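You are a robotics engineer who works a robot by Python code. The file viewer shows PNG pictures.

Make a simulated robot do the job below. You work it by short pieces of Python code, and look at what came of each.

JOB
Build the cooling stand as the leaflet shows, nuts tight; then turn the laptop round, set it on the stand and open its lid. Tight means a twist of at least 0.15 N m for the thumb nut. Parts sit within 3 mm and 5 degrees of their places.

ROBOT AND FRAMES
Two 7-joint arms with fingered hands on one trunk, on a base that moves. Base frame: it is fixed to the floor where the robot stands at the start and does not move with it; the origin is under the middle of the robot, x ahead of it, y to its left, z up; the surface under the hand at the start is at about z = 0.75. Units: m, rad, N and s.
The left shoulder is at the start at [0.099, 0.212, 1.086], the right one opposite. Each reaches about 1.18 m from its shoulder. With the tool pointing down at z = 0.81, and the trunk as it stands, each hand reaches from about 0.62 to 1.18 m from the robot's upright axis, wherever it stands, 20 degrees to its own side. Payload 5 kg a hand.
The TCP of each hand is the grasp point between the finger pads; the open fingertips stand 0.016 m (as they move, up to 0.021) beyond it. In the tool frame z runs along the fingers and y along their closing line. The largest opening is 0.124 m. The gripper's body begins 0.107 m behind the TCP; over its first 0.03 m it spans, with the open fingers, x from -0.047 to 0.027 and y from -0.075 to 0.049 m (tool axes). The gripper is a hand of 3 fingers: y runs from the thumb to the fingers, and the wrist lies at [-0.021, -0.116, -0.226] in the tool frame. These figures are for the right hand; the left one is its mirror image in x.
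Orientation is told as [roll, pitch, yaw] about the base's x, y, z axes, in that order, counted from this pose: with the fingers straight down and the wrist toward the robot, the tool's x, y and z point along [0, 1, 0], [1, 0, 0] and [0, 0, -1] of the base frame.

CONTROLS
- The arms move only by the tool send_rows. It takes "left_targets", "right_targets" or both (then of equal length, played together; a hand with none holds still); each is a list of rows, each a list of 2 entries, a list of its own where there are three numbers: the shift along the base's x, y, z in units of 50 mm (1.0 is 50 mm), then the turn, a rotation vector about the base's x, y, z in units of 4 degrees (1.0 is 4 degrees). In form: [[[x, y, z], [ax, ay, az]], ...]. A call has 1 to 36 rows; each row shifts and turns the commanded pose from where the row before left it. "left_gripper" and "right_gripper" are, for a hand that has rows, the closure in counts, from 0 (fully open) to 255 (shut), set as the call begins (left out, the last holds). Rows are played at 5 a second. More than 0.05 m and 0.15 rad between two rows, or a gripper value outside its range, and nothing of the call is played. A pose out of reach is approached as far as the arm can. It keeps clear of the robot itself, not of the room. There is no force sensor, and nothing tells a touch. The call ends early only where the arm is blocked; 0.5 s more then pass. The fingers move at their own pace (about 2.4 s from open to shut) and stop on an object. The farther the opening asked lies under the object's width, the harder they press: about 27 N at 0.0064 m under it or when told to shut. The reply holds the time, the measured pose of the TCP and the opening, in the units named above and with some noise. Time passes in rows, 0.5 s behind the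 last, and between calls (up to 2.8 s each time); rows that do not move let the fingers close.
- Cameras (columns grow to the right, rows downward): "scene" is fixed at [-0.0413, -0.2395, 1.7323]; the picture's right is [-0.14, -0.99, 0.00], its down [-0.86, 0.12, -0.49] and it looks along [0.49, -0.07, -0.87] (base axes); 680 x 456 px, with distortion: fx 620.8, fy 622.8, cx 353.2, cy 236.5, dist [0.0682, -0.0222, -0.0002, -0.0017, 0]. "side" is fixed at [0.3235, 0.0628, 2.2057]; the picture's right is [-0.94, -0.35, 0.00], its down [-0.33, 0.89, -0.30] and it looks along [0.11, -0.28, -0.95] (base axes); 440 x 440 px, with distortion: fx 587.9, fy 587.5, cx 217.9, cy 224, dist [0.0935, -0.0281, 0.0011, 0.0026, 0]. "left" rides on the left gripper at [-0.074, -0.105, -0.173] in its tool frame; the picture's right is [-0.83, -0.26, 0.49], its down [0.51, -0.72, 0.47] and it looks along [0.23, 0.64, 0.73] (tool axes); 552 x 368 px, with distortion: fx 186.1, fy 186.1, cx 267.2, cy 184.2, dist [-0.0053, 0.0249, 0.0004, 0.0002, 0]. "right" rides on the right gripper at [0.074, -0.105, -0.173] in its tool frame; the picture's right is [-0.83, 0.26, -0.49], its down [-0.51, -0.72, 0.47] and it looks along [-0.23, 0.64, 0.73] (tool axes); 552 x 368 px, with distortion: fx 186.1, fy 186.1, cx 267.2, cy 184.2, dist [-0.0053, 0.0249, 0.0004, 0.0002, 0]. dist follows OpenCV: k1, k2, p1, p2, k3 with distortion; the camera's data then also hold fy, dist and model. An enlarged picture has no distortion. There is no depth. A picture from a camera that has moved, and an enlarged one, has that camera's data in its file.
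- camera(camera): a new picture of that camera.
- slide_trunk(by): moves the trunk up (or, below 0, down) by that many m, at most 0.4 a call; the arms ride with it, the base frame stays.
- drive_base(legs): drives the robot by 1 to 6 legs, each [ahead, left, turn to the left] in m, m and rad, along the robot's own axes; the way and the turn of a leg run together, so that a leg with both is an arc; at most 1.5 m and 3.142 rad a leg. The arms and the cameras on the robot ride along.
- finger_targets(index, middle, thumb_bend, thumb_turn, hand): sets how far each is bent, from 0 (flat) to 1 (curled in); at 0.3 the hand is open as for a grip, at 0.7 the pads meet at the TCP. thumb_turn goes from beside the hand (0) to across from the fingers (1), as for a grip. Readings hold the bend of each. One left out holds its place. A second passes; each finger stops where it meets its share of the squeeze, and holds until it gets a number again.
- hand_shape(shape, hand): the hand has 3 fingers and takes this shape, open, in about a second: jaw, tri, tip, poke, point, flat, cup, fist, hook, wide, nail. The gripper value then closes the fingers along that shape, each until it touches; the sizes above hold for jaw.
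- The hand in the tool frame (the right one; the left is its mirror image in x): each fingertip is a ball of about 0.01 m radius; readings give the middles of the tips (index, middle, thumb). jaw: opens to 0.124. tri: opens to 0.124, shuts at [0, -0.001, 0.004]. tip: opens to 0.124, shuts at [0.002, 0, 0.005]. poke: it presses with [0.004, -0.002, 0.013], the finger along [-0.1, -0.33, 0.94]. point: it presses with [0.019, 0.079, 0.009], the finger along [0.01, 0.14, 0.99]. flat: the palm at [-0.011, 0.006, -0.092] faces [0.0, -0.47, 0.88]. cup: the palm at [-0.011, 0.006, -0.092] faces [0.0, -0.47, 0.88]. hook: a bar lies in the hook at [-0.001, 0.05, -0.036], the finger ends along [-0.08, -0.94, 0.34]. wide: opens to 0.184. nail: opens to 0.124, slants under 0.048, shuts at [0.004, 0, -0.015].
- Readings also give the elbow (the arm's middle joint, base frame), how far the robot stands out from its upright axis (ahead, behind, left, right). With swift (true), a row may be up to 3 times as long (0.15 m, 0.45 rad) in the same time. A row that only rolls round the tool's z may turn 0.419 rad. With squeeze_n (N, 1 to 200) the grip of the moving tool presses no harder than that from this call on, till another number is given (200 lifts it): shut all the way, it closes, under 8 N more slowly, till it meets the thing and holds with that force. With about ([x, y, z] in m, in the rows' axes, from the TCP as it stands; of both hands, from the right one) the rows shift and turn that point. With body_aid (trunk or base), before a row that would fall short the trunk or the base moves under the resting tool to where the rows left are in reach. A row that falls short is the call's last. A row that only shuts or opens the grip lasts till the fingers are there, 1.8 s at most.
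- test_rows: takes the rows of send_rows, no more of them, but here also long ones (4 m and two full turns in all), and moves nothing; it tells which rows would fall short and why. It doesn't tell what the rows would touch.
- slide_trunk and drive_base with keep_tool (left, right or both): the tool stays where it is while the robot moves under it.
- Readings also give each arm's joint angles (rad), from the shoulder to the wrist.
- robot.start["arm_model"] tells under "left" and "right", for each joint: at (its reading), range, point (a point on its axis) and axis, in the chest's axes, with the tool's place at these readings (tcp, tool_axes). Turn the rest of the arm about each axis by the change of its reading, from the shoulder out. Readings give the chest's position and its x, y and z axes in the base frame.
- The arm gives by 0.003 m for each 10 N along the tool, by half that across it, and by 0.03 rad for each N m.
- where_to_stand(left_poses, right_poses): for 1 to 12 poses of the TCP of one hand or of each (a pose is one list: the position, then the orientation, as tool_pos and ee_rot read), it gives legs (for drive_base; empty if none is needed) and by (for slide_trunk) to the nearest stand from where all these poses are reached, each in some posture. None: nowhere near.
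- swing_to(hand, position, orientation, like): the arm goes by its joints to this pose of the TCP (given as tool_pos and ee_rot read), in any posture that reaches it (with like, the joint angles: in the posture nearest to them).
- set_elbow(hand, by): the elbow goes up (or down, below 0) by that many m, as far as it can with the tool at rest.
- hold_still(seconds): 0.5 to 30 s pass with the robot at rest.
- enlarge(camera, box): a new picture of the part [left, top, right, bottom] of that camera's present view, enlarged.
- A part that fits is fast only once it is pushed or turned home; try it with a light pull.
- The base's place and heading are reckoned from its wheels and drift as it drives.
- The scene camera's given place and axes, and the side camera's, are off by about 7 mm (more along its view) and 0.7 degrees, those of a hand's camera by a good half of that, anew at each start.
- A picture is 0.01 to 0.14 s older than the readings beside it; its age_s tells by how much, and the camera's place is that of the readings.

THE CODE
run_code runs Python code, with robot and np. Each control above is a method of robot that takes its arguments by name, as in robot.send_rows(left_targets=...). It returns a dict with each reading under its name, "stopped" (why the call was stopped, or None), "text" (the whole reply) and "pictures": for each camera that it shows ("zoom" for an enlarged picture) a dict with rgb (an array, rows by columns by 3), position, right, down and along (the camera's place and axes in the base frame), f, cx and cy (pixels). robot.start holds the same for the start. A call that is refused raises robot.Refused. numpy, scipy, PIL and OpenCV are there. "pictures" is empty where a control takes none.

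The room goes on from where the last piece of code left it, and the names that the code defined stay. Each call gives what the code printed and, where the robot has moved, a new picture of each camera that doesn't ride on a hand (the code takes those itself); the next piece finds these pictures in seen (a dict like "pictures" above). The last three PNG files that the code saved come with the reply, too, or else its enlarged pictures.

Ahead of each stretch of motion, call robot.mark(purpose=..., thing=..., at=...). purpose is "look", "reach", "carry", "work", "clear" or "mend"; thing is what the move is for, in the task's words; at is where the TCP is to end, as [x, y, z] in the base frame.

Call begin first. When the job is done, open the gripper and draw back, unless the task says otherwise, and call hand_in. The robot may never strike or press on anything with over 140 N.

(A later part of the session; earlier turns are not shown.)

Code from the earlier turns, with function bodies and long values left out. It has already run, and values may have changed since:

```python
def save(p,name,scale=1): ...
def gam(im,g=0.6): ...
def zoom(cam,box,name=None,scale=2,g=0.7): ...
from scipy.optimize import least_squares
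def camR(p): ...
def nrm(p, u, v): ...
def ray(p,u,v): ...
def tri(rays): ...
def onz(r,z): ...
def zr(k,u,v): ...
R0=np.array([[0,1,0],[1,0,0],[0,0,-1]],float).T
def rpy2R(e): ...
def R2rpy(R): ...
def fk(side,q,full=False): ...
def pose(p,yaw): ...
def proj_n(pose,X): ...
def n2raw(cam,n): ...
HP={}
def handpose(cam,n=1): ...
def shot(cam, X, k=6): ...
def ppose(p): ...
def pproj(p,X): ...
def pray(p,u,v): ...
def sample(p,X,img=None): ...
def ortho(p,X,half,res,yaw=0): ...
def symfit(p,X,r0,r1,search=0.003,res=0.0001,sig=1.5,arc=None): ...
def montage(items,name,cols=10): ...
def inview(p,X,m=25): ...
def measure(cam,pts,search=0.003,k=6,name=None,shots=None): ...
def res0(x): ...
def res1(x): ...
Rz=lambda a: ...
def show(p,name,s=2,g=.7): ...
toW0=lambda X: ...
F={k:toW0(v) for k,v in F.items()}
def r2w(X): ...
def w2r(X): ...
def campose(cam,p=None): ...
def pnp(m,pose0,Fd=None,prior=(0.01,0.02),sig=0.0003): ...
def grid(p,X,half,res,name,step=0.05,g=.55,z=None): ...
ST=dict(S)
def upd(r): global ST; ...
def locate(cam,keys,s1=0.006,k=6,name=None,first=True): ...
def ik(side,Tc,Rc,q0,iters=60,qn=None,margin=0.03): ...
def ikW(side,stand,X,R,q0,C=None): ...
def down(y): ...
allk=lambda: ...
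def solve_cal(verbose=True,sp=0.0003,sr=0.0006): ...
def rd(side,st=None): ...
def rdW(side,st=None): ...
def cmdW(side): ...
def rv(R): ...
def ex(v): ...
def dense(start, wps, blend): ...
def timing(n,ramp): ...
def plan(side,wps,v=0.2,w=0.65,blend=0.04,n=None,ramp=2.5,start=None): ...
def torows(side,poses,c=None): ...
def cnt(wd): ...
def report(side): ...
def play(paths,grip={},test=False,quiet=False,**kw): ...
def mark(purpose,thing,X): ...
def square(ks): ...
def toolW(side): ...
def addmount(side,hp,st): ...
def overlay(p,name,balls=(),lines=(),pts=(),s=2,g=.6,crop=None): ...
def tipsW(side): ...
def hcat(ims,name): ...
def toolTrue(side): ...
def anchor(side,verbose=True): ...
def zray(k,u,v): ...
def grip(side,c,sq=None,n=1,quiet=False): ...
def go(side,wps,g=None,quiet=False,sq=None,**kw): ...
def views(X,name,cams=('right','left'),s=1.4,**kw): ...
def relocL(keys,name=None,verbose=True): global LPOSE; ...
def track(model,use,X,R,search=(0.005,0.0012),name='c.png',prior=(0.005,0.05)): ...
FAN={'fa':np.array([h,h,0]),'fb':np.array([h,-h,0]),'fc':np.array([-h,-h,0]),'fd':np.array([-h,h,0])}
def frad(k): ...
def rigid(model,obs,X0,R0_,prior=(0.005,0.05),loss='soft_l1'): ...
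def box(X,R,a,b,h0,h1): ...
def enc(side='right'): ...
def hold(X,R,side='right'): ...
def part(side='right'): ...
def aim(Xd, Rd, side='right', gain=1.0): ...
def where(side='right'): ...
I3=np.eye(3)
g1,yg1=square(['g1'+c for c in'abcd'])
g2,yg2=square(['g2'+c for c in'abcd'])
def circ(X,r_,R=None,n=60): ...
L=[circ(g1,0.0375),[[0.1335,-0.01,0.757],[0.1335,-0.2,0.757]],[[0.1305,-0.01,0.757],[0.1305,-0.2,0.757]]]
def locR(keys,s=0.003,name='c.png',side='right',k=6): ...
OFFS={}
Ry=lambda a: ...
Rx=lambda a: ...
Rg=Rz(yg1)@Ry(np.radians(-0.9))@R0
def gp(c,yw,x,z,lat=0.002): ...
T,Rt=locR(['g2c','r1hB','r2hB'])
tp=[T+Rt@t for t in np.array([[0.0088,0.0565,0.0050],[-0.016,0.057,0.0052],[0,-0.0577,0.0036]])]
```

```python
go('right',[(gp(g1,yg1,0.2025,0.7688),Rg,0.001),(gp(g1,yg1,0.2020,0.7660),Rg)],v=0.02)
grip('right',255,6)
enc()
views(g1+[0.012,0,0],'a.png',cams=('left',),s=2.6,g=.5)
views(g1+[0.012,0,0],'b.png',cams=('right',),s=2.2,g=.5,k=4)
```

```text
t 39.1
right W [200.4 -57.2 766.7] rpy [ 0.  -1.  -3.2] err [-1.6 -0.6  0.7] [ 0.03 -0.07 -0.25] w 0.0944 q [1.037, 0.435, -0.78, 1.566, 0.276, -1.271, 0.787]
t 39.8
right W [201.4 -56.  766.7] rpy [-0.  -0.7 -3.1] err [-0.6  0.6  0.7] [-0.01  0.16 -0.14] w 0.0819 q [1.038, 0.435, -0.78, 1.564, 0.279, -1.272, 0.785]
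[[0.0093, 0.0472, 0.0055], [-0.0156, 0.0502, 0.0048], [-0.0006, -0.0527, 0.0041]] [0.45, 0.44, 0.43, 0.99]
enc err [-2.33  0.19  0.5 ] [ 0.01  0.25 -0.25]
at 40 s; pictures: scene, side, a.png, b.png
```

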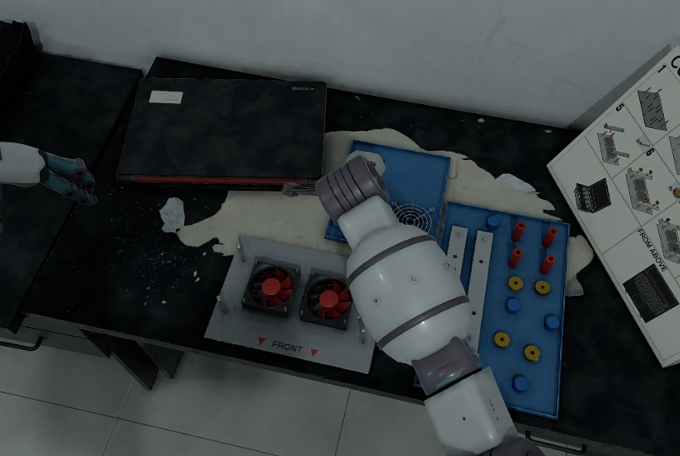

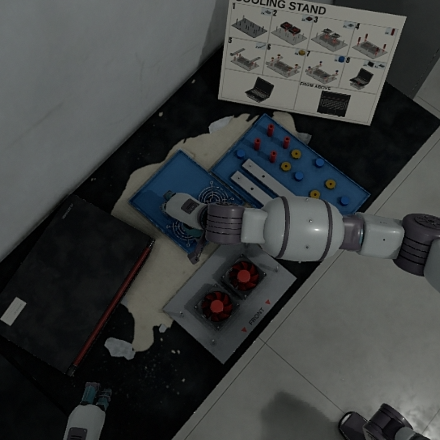

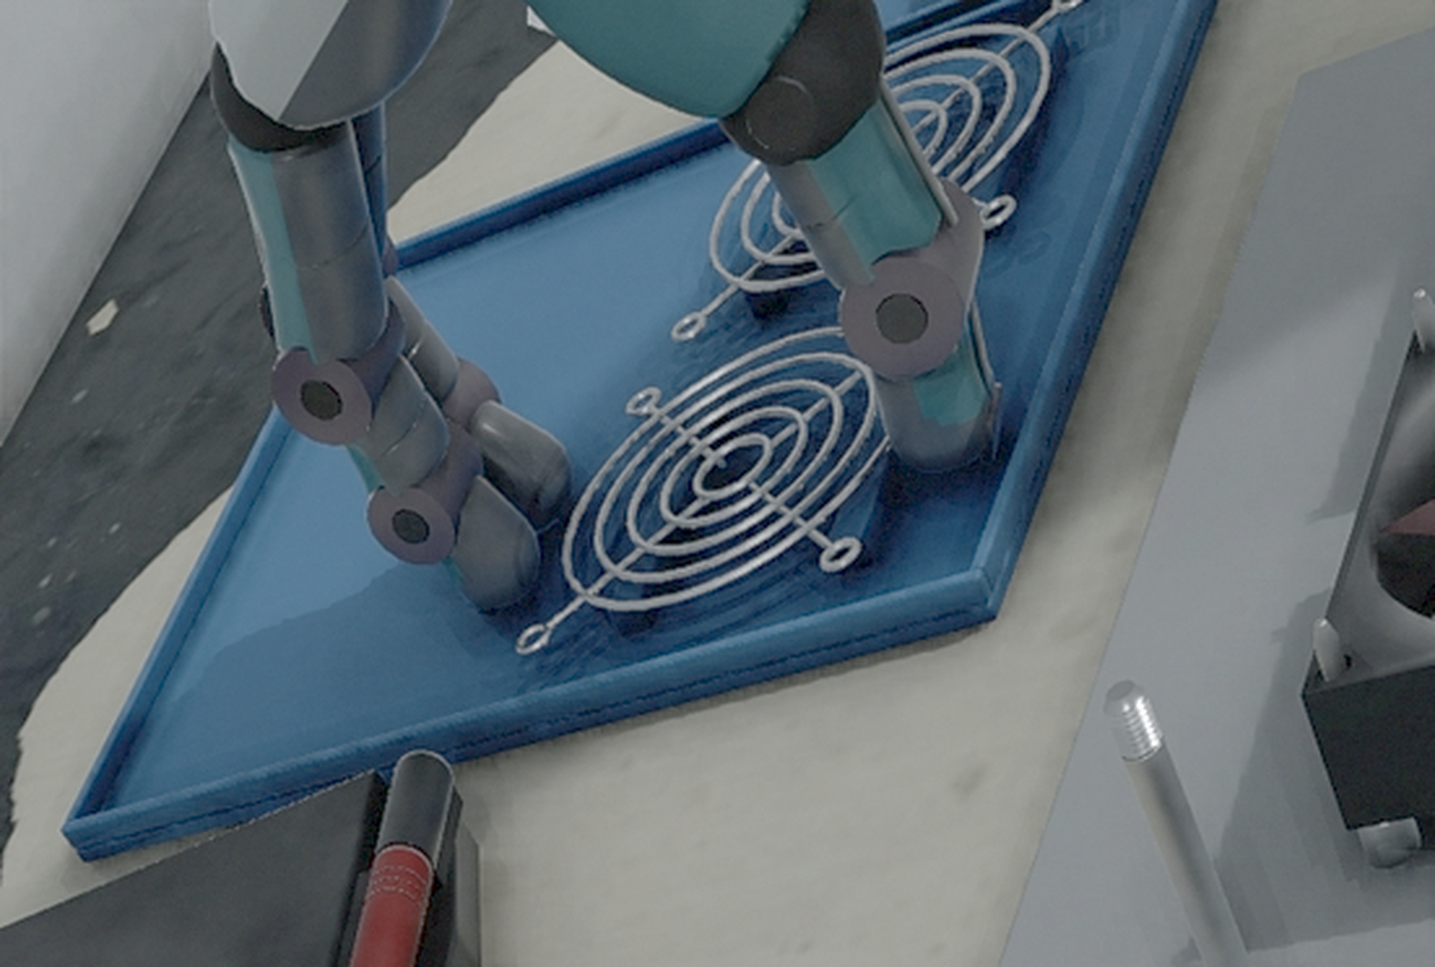

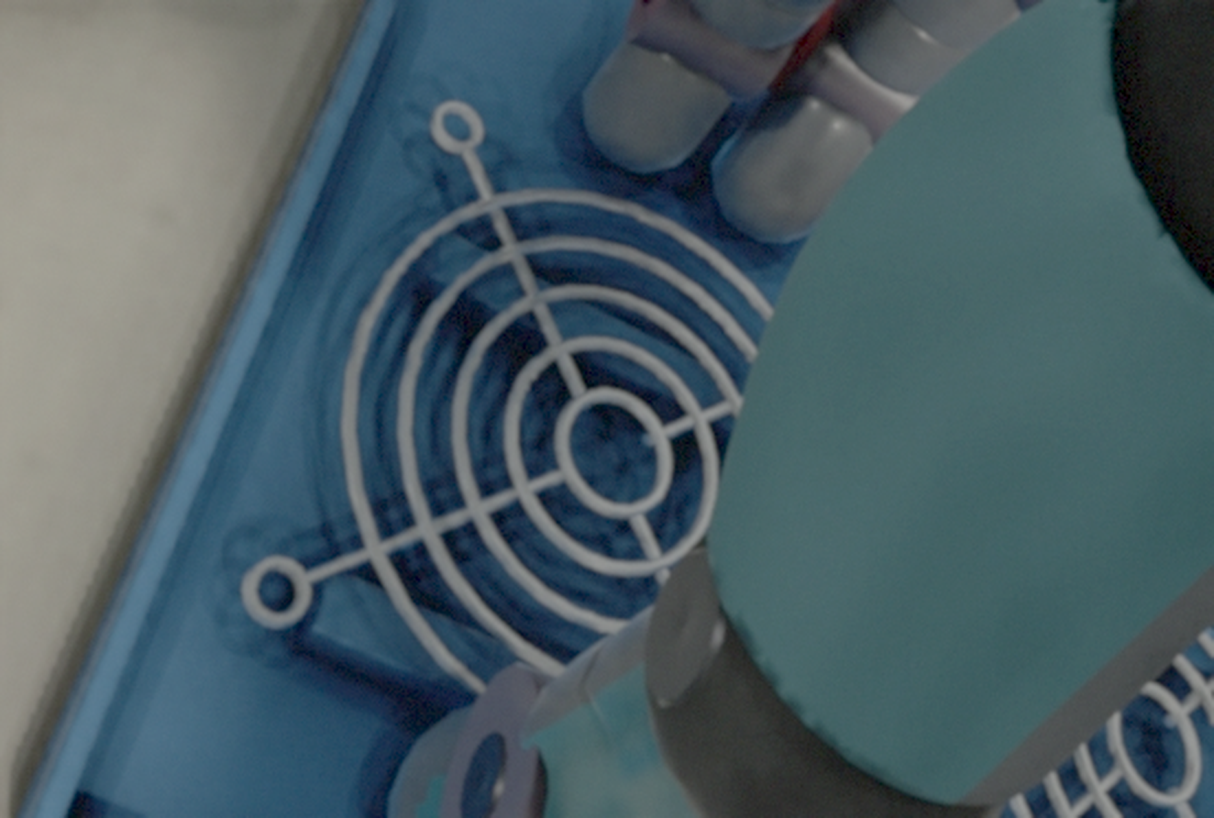

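```python
upd(robot.hold_still(seconds=0.8));report('right');print(ST['time_s'],ST['right_fingertips'],ST['right_bend'])
views(g1+[0.012,0,0],'a.png',cams=('left',),s=2.6,g=.5)
views(g1+[0.012,0,0],'b.png',cams=('right',),s=2.2,g=.5,k=4)
```

```text
right W [201.8 -56.2 766.7] rpy [-0.  -0.7 -3.3] err [-0.2  0.4  0.7] [-0.01  0.22 -0.31] w 0.0702 q [1.038, 0.435, -0.78, 1.564, 0.278, -1.272, 0.785]
40.6 [[0.0081, 0.0414, 0.0056], [-0.0162, 0.0414, 0.0051], [0.0, -0.0507, 0.0032]] [0.49, 0.5, 0.45, 0.99]
at 41 s; pictures: scene, side, a.png, b.png
```

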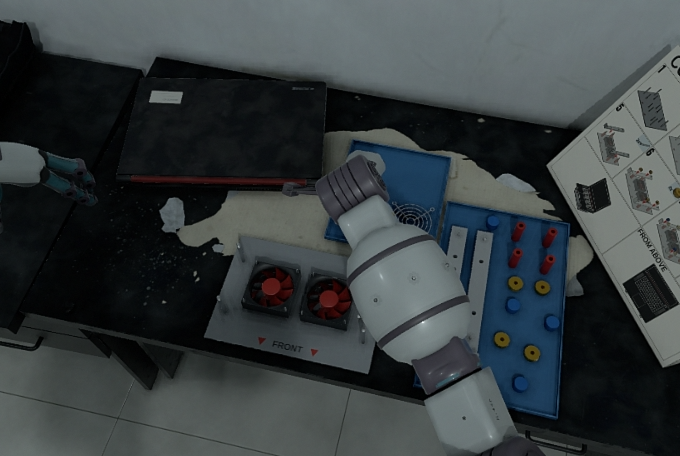

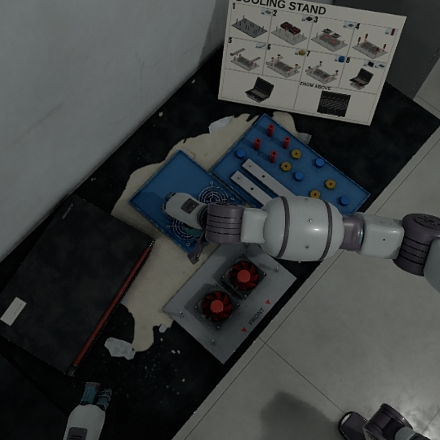

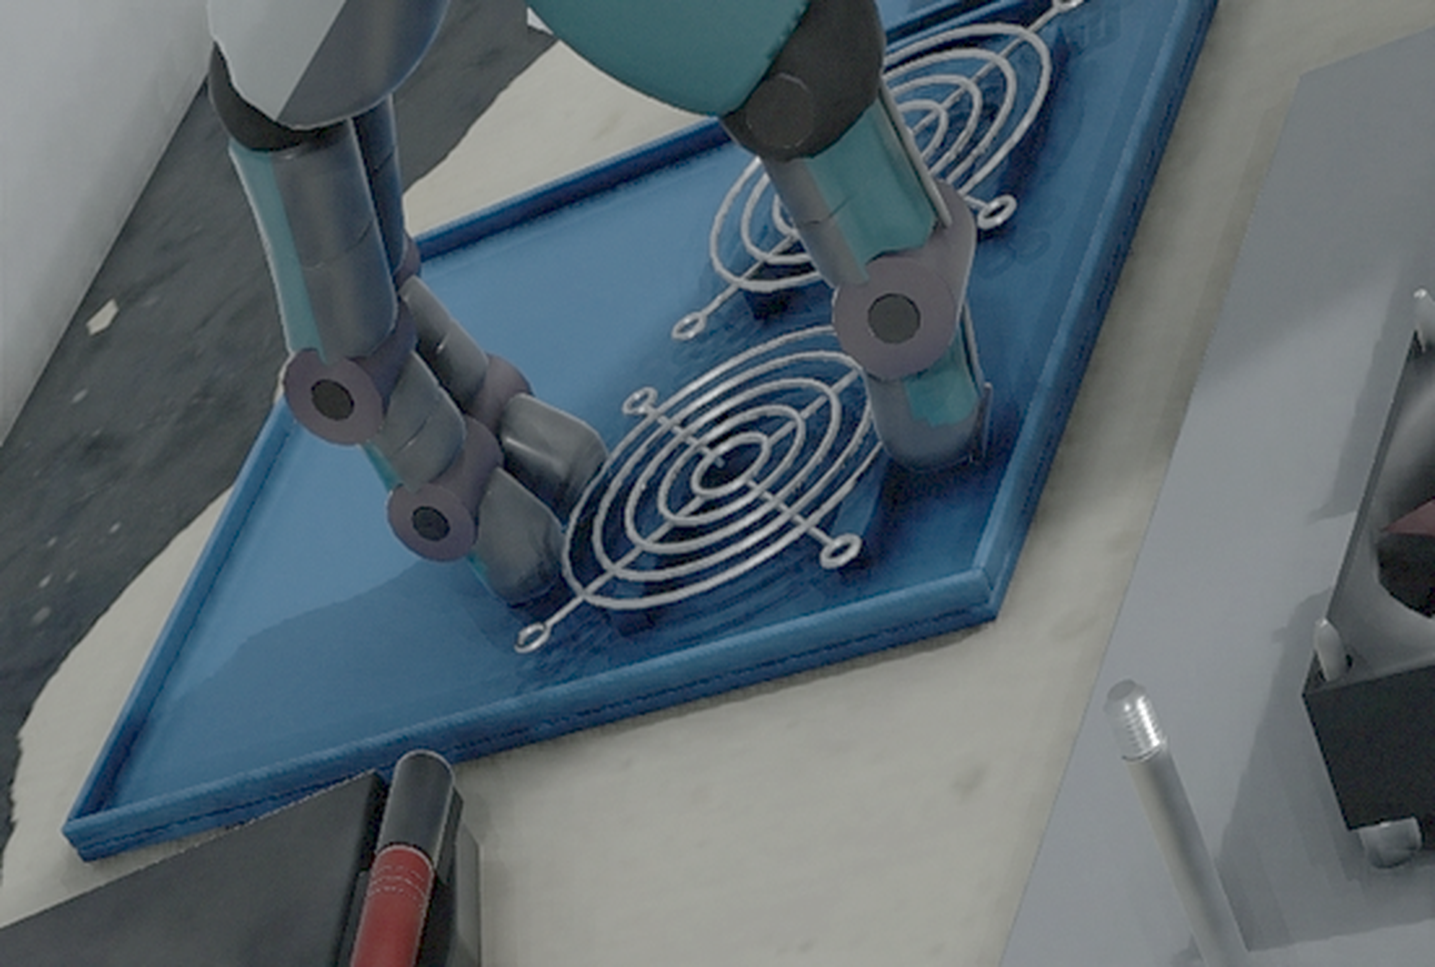

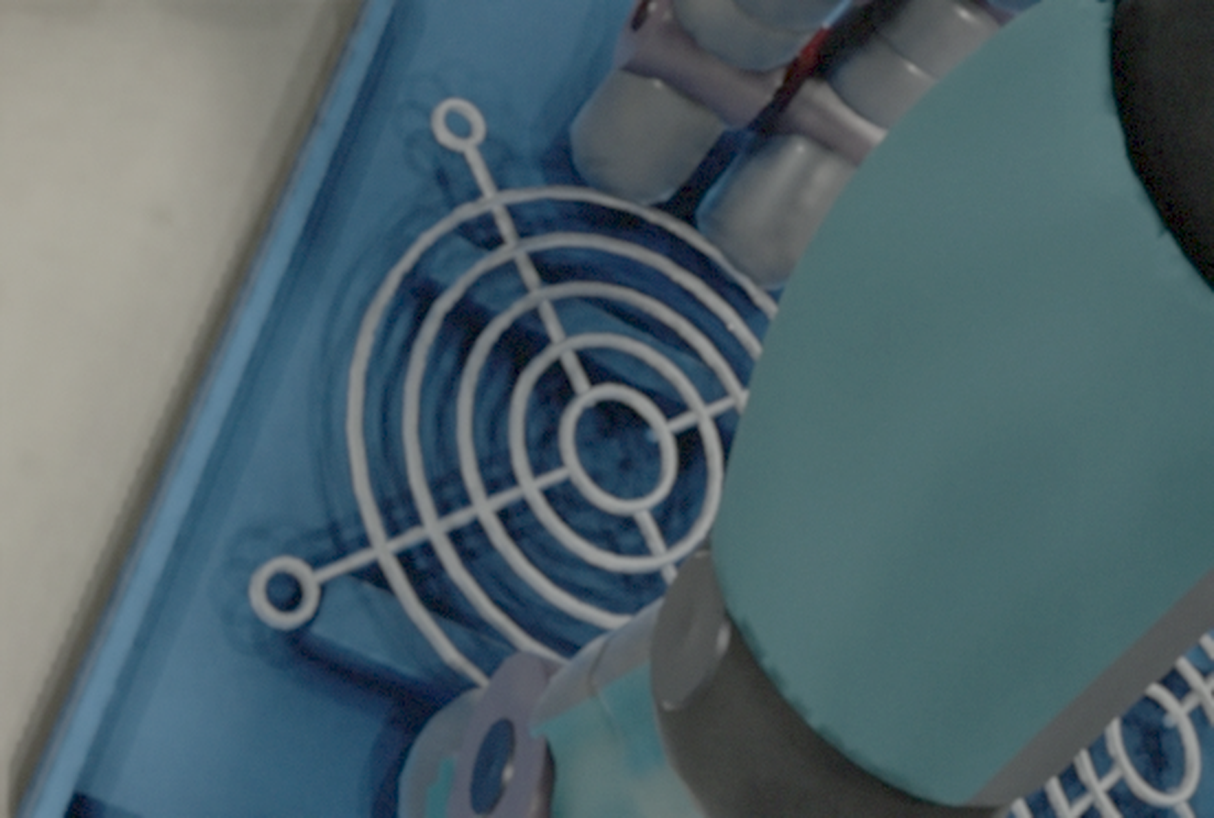

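```python
for c in 'abcd':F.pop('g1'+c)
Rh=Ry(np.radians(-0.9))@R0
H=np.array([0.004,0.0525,0.809])
mark('carry','grille',H-[0,0,0.012])
T0=cmdW('right')[0]
go('right',[(T0+[0,0,0.068],Rg),(H+[0,0,0.025],Rh,0.02),(H,Rh)],v=0.14,blend=0.035);enc()
print(ST['right_fingertips'])
views([0,0.05,0.80],'a.png',cams=('left',),s=2.6,g=.5)
views([0,0.06,0.80],'b.png',cams=('right',),s=2.2,g=.5,k=4)
```

```text
t 43.6
right W [  1.6  52.2 810.5] rpy [-0.1 -0.9 -0.1] err [-2.4 -0.3  1.5] [-0.08  0.05 -0.1 ] w 0.0682 q [0.883, 0.431, -0.901, 2.058, 0.115, -1.609, 0.974]
enc err [-0.63 -1.06  1.06] [ 0.02  0.08 -0.16]
[[0.0086, 0.0403, 0.0048], [-0.0162, 0.0414, 0.0051], [0.0001, -0.0489, 0.0028]]
at 44 s; pictures: scene, side, a.png, b.png
```

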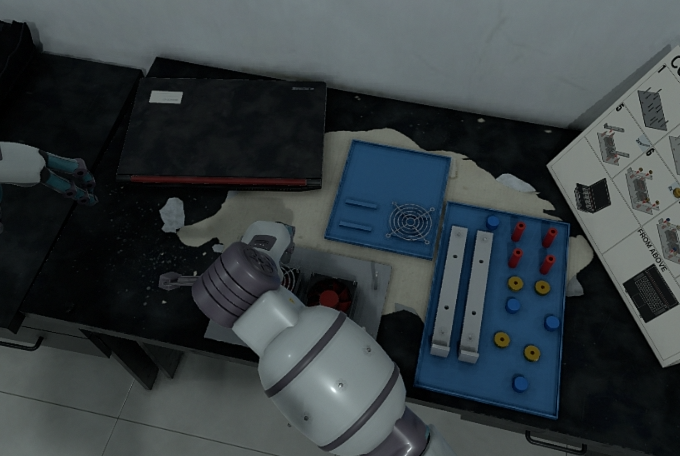

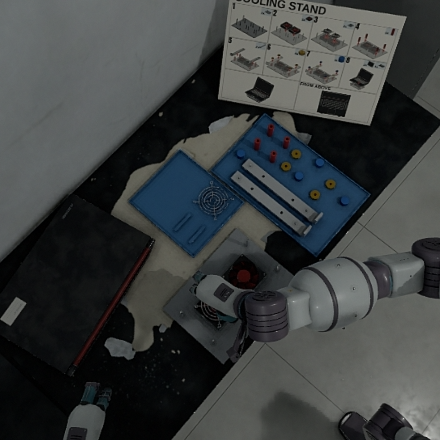

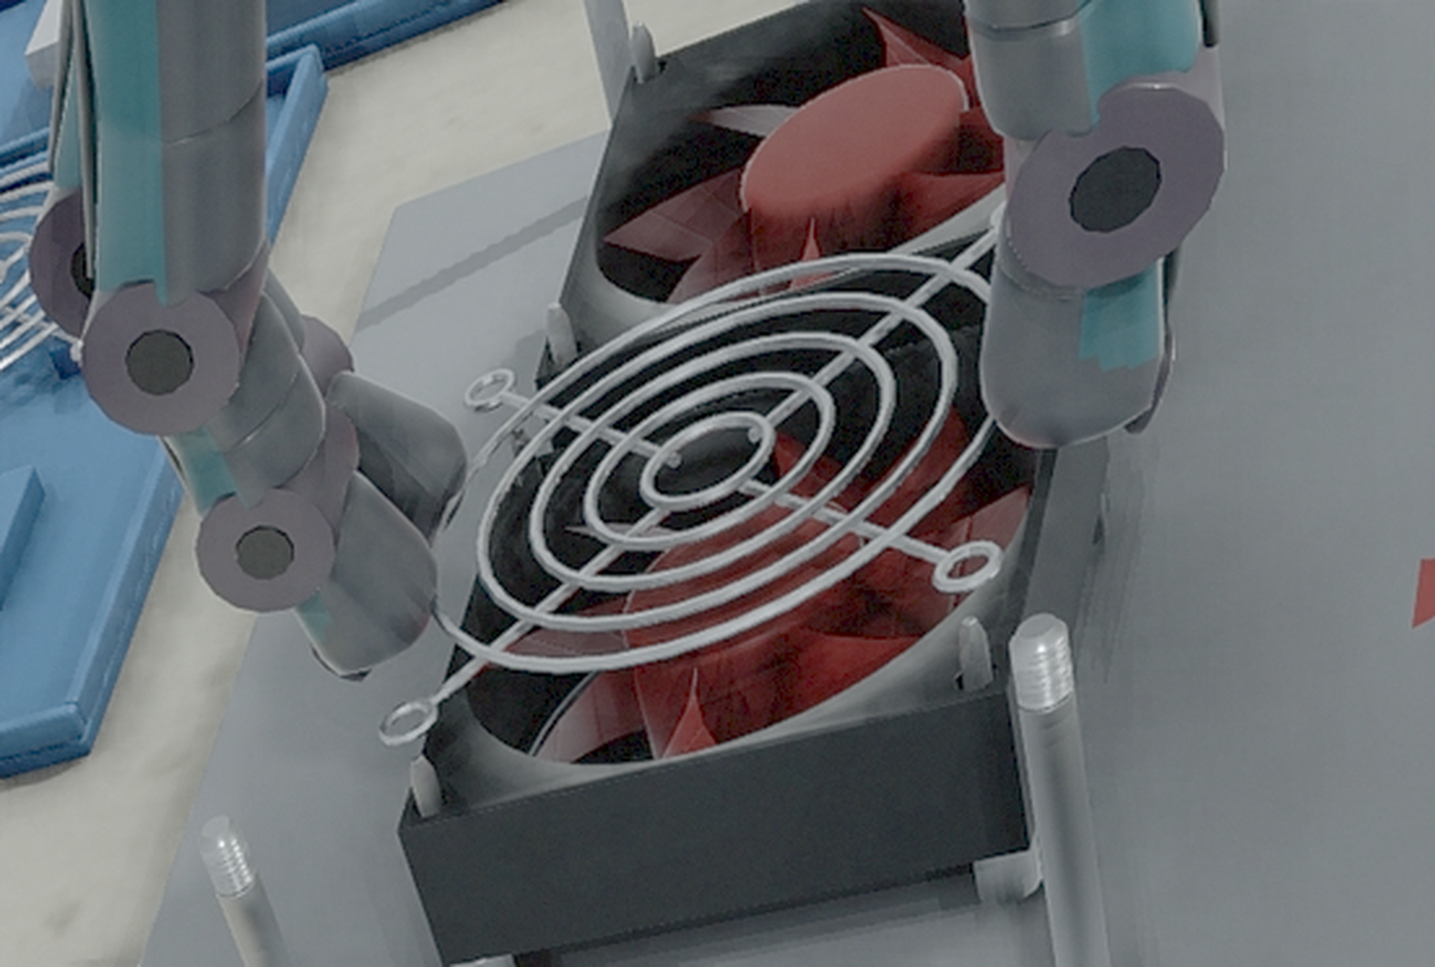

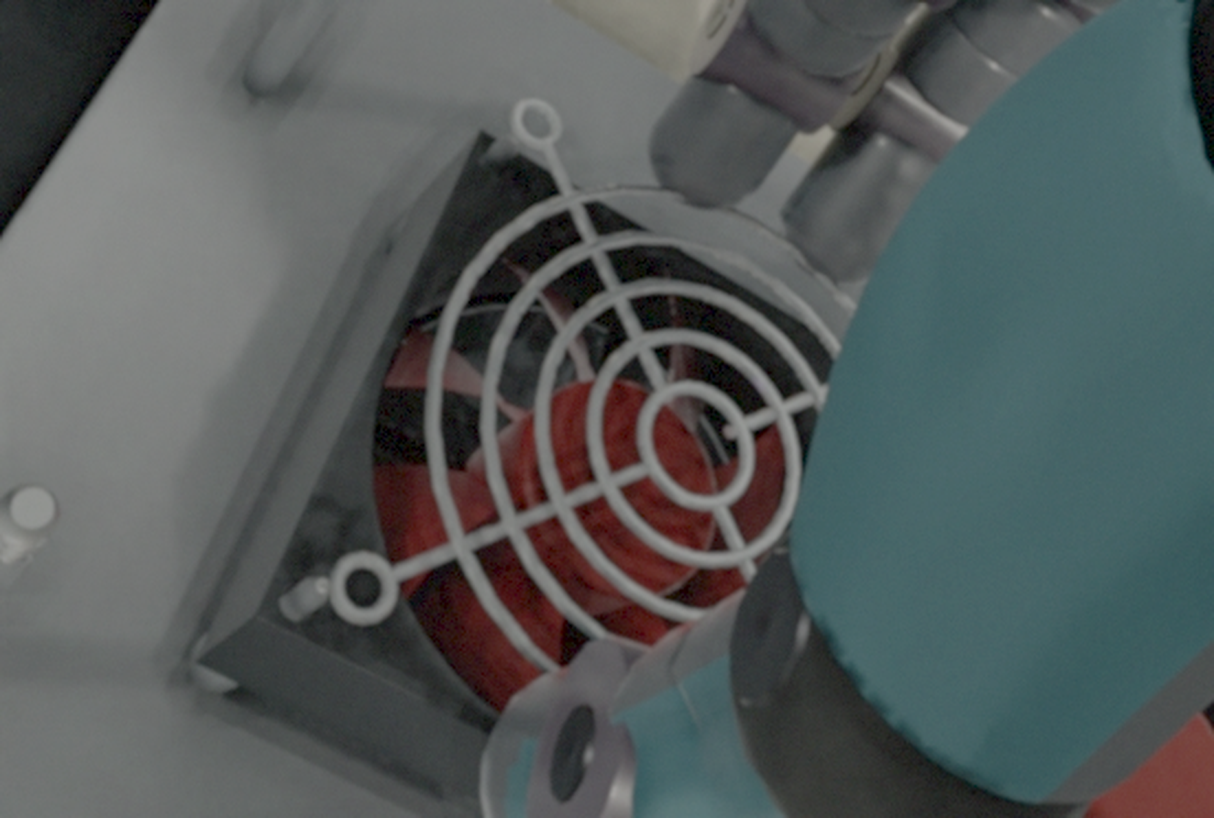

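```python
_fr2=frad
def frad(k):
    if k=='hub': return (0.0058,0.0092)
    return _fr2(k)
GR={'g'+k[1]:v for k,v in FAN.items()};GR['hub']=np.zeros(3)
relocL(['tipB1','tipF1','tipB3','g2a','g2c','g2d','g2b','r1hF','sp1','sp3'])
T,Rt=locR(['postBL','postFL','tipF1'],name='b.png')
X,R=track(GR,{'left':['ga','gb','gd','hub'],'side':['ga','gd'],'right':['ga','gd','hub'],'scene':['gb']},np.array([0,0.05,0.8025]),np.eye(3),search=(0.003,0.001))
hold(X,R)
```

```text
left [-0.15 -0.19  0.24  0.12  0.13  0.09] {'tipB1': 0.09, 'tipF1': 0.14, 'tipB3': 0.1, 'g2a': 0.25, 'g2c': 1.14, 'g2d': 0.87, 'g2b': 0.12, 'r1hF': 0.85, 'sp1': 0.14, 'sp3': 0.91}
locR ['postBL', 'postFL'] true-enc [ 0.83  0.67 -0.36 -0.05  0.13 -0.76]
  true [  4.2   52.11 809.7 ] [ 0.01 -0.81 -0.2 ] true-cmd [ 0.2  -0.39  0.7 ] [ 0.01  0.09 -0.2 ]
pose [  1.44  48.12 801.27] rpy [-1.24 -0.15  2.22] res [('le', 'ga', 0.21), ('le', 'gb', 0.1), ('le', 'gd', 0.42), ('le', 'hub', 2.15), ('si', 'ga', 0.4), ('si', 'gd', 0.48), ('ri', 'ga', 0.19), ('ri', 'gd', 0.32), ('ri', 'hub', 0.55), ('sc', 'gb', 0.66)]
pose [  1.44  48.11 801.26] rpy [-1.25 -0.15  2.22] res [('le', 'ga', 0.22), ('le', 'gb', 0.1), ('le', 'gd', 0.42), ('le', 'hub', 1.53), ('si', 'ga', 0.39), ('si', 'gd', 0.47), ('ri', 'ga', 0.18), ('ri', 'gd', 0.31), ('ri', 'hub', 0.56), ('sc', 'gb', 0.66)]
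in tool [-3.33 -2.05  8.77] [ 0.65 -1.24 -2.39]
at 44 s; pictures: b.png, c.png
```

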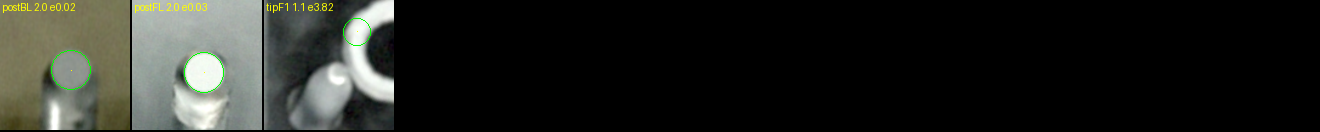

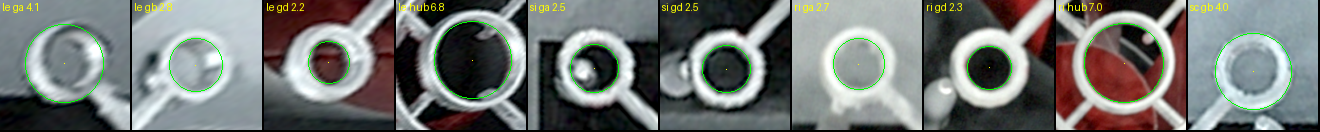

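```python
GR['hub']=np.array([0,0,0.0007])
hold(X+[-0.0002,0,0],R)
go('right',[aim(np.array([0,0.05,0.7975]),I3)],v=0.02,quiet=True);enc();X,R=where()
relocL(['tipB1','tipF1','tipB3','g2a','g2c','g2d','g2b','r1hF','sp1','sp3'])
T,Rt=locR(['postBL','postFL'],name=None)
X,R=track(GR,{'left':['ga','gb','gd','hub'],'side':['ga','gd'],'right':['ga','gd','hub'],'scene':['gb']},X,R,search=(0.002,0.001))
views([0,0.05,0.80],'a.png',cams=('left',),s=2.6,g=.5)
```

```text
in tool [-3.33 -2.25  8.76] [ 0.65 -1.24 -2.39]
enc err [-1.32 -0.    0.18] [-0.07  0.22 -0.29]
part [ -0.73  51.05 796.63] [-0.09  0.14 -0.13]
left [ 0.34  0.24  0.16 -0.17  0.12 -0.48] {'tipB1': 0.46, 'tipF1': 0.09, 'tipB3': 0.52, 'g2a': 0.37, 'g2c': 0.27, 'g2d': 0.31, 'g2b': 0.54, 'r1hF': 0.5, 'sp1': 0.93, 'sp3': 0.23}
locR ['postBL', 'postFL'] true-enc [ 0.87 -0.03  0.25  0.03  0.05 -0.21]
  true [  2.46  54.08 805.73] [ 1.17 -0.48 -2.54] true-cmd [-0.46 -0.03  0.43] [-0.07  0.22 -0.3 ]
pose [ -0.29  50.15 797.49] rpy [-0.13  0.26 -0.21] res [('le', 'ga', 0.35), ('le', 'gb', 0.13), ('le', 'gd', 0.32), ('le', 'hub', 0.88), ('si', 'ga', 0.02), ('si', 'gd', 0.04), ('ri', 'ga', 0.43), ('ri', 'gd', 0.76), ('ri', 'hub', 0.42), ('sc', 'gb', 0.21)]
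pose [ -0.28  50.14 797.49] rpy [-0.13  0.25 -0.2 ] res [('le', 'ga', 0.35), ('le', 'gb', 0.13), ('le', 'gd', 0.32), ('le', 'hub', 0.89), ('si', 'ga', 0.03), ('si', 'gd', 0.04), ('ri', 'ga', 0.46), ('ri', 'gd', 0.77), ('ri', 'hub', 0.4), ('sc', 'gb', 0.22)]
at 44 s; pictures: scene, side, c.png, a.png
```

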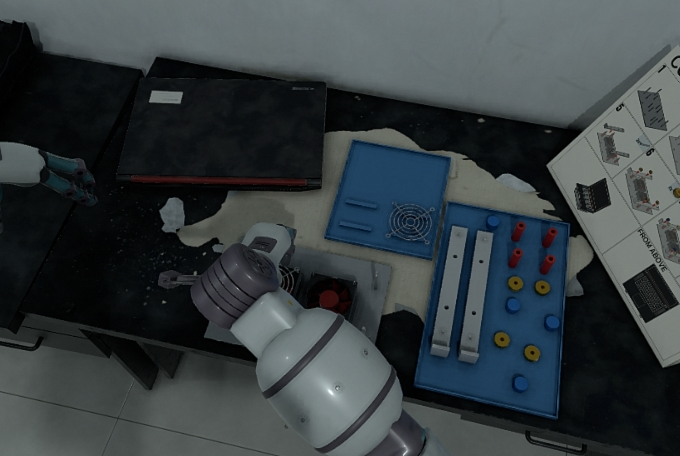

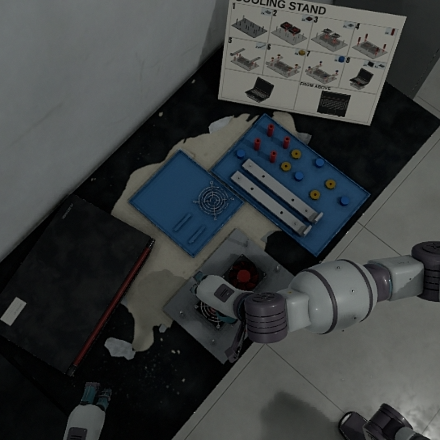

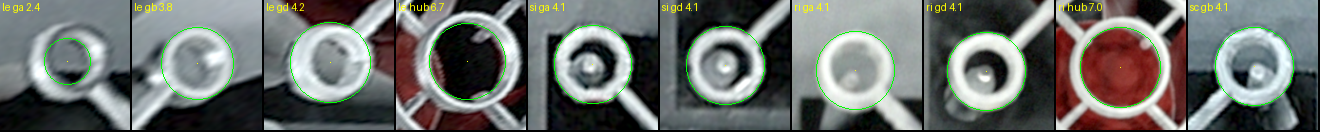

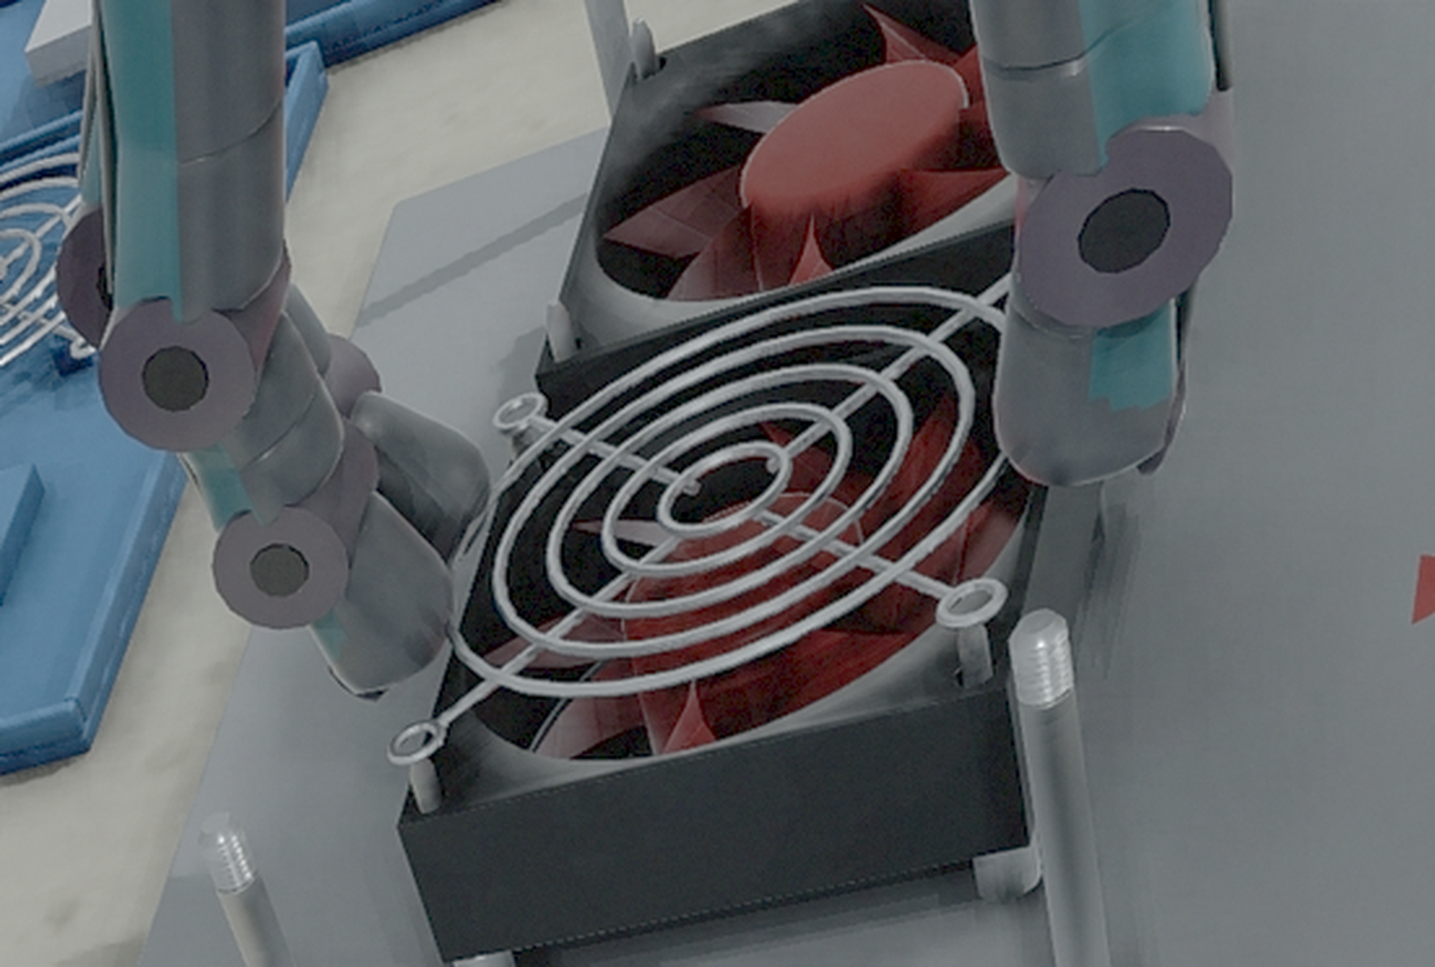

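```python
c=cmdW('right')
go('right',[(c[0]+[0.0002,0,-0.0055],c[1])],v=0.02,quiet=True)
mark('clear','grille',c[0]+[0,0,0.04])
grip('right',cnt(0.094),n=2)
views([0,0.05,0.79],'a.png',cams=('left',),s=2.6,g=.5)
```

```text
t 46.7
right W [  2.2  52.9 800.3] rpy [ 1.1 -0.5 -2.4] err [-0.9 -1.2  0.5] [-0.11  0.2  -0.21] w 0.0944 q [0.869, 0.426, -0.904, 2.046, 0.099, -1.602, 1.016]
[[0.0088, 0.0569, 0.0052], [-0.0161, 0.0559, 0.0049], [-0.0008, -0.0579, 0.003]] [0.39, 0.4, 0.4, 0.99]
at 47 s; pictures: scene, side, a.png
```

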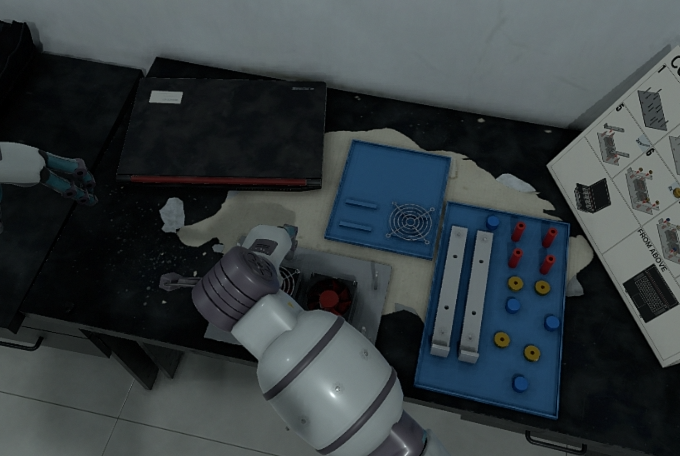

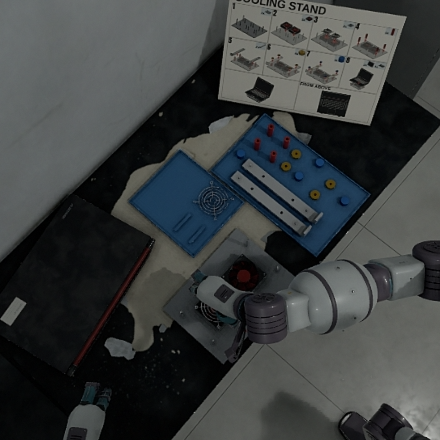

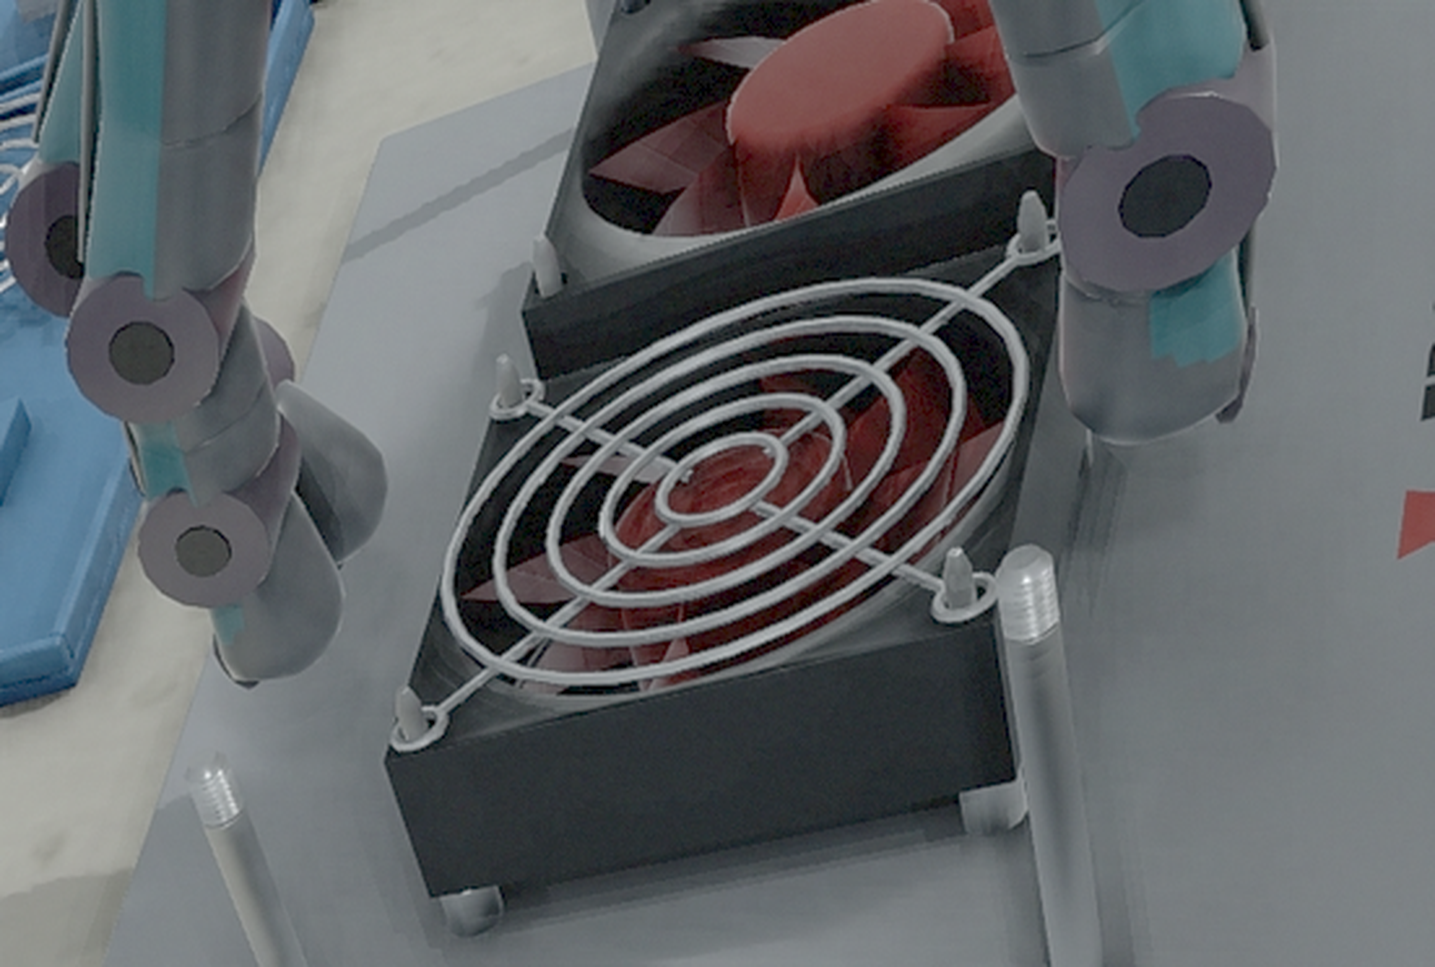

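```python
Rg=Rz(yg2)@Ry(np.radians(-0.9))@R0
G=gp(g2,yg2,0.1445+0.0577,0.7665,lat=0.003)
T0,R0c=cmdW('right')
mark('reach','grille',G)
go('right',[(T0+[0,0,0.04],R0c,0.02),(G+[0,0,0.065],Rg),(G+[0,0,0.012],Rg)],v=0.18,blend=0.035)
T,Rt=locR(['g2a','g2d','r1hB','r2hB','sp1','sp3','n1'])
print((T+Rt@[0,-0.0577,0.0036])*1000)
```

```text
t 49.8
right W [ 199.3 -151.5  779.5] rpy [ 0.2 -0.9  1.7] err [-2.9  0.4  1. ] [ 0.2   0.05 -0.13] w 0.0947 q [1.016, 0.588, -0.716, 1.592, 0.452, -1.168, 0.618]
locR ['g2a', 'g2d', 'r1hB', 'r2hB', 'sp1', 'sp3'] true-enc [ 1.52  1.25 -0.94  1.06  0.85 -1.18]
  true [ 202.1  -151.38  778.08] [ 0.29 -0.85  1.73] true-cmd [-0.1   0.56 -0.42] [ 0.28  0.05 -0.14]
[ 144.4816 -153.0981  773.6176]
at 50 s; pictures: scene, side, c.png
```

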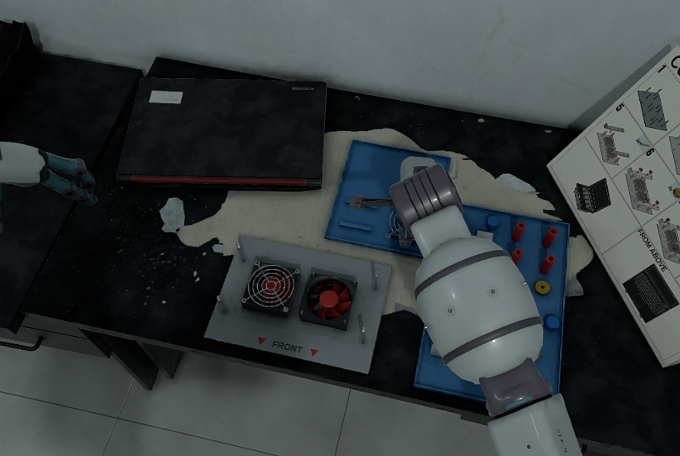

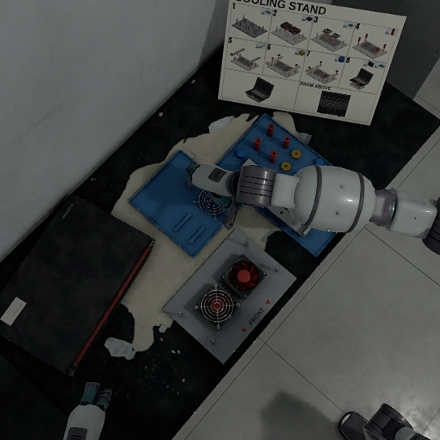

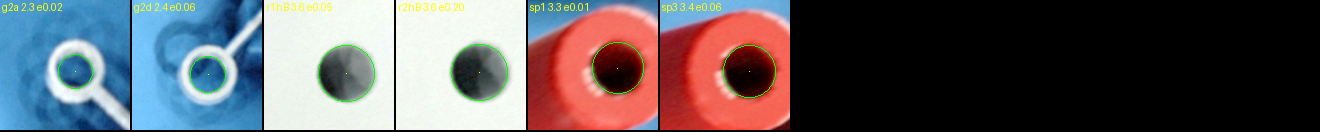

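```python
c=cmdW('right')
go('right',[(c[0]+[-0.0002,0,-0.0118],c[1])],v=0.03,quiet=True)
views(g2,'a.png',cams=('left','right'),g=.5,k=5,lines=[circ(g2+[0,0,0.0007],0.0375)])
grip('right',255,6,n=6)
views(g2,'b.png',cams=('left','right'),g=.5,k=5,lines=[circ(g2+[0,0,0.0007],0.0375)])
```

```text
t 52.9
right W [ 201.3 -152.4  767.4] rpy [ 0.2 -0.9  1.7] err [-0.7 -0.4  0.7] [ 0.2   0.05 -0.13] w 0.0688 q [1.007, 0.583, -0.717, 1.576, 0.445, -1.147, 0.616]
[[0.0092, 0.0407, 0.0048], [-0.0163, 0.0418, 0.0052], [0.0003, -0.0502, 0.0024]] [0.5, 0.49, 0.46, 0.99]
at 53 s; pictures: scene, side, a.png, b.png
```

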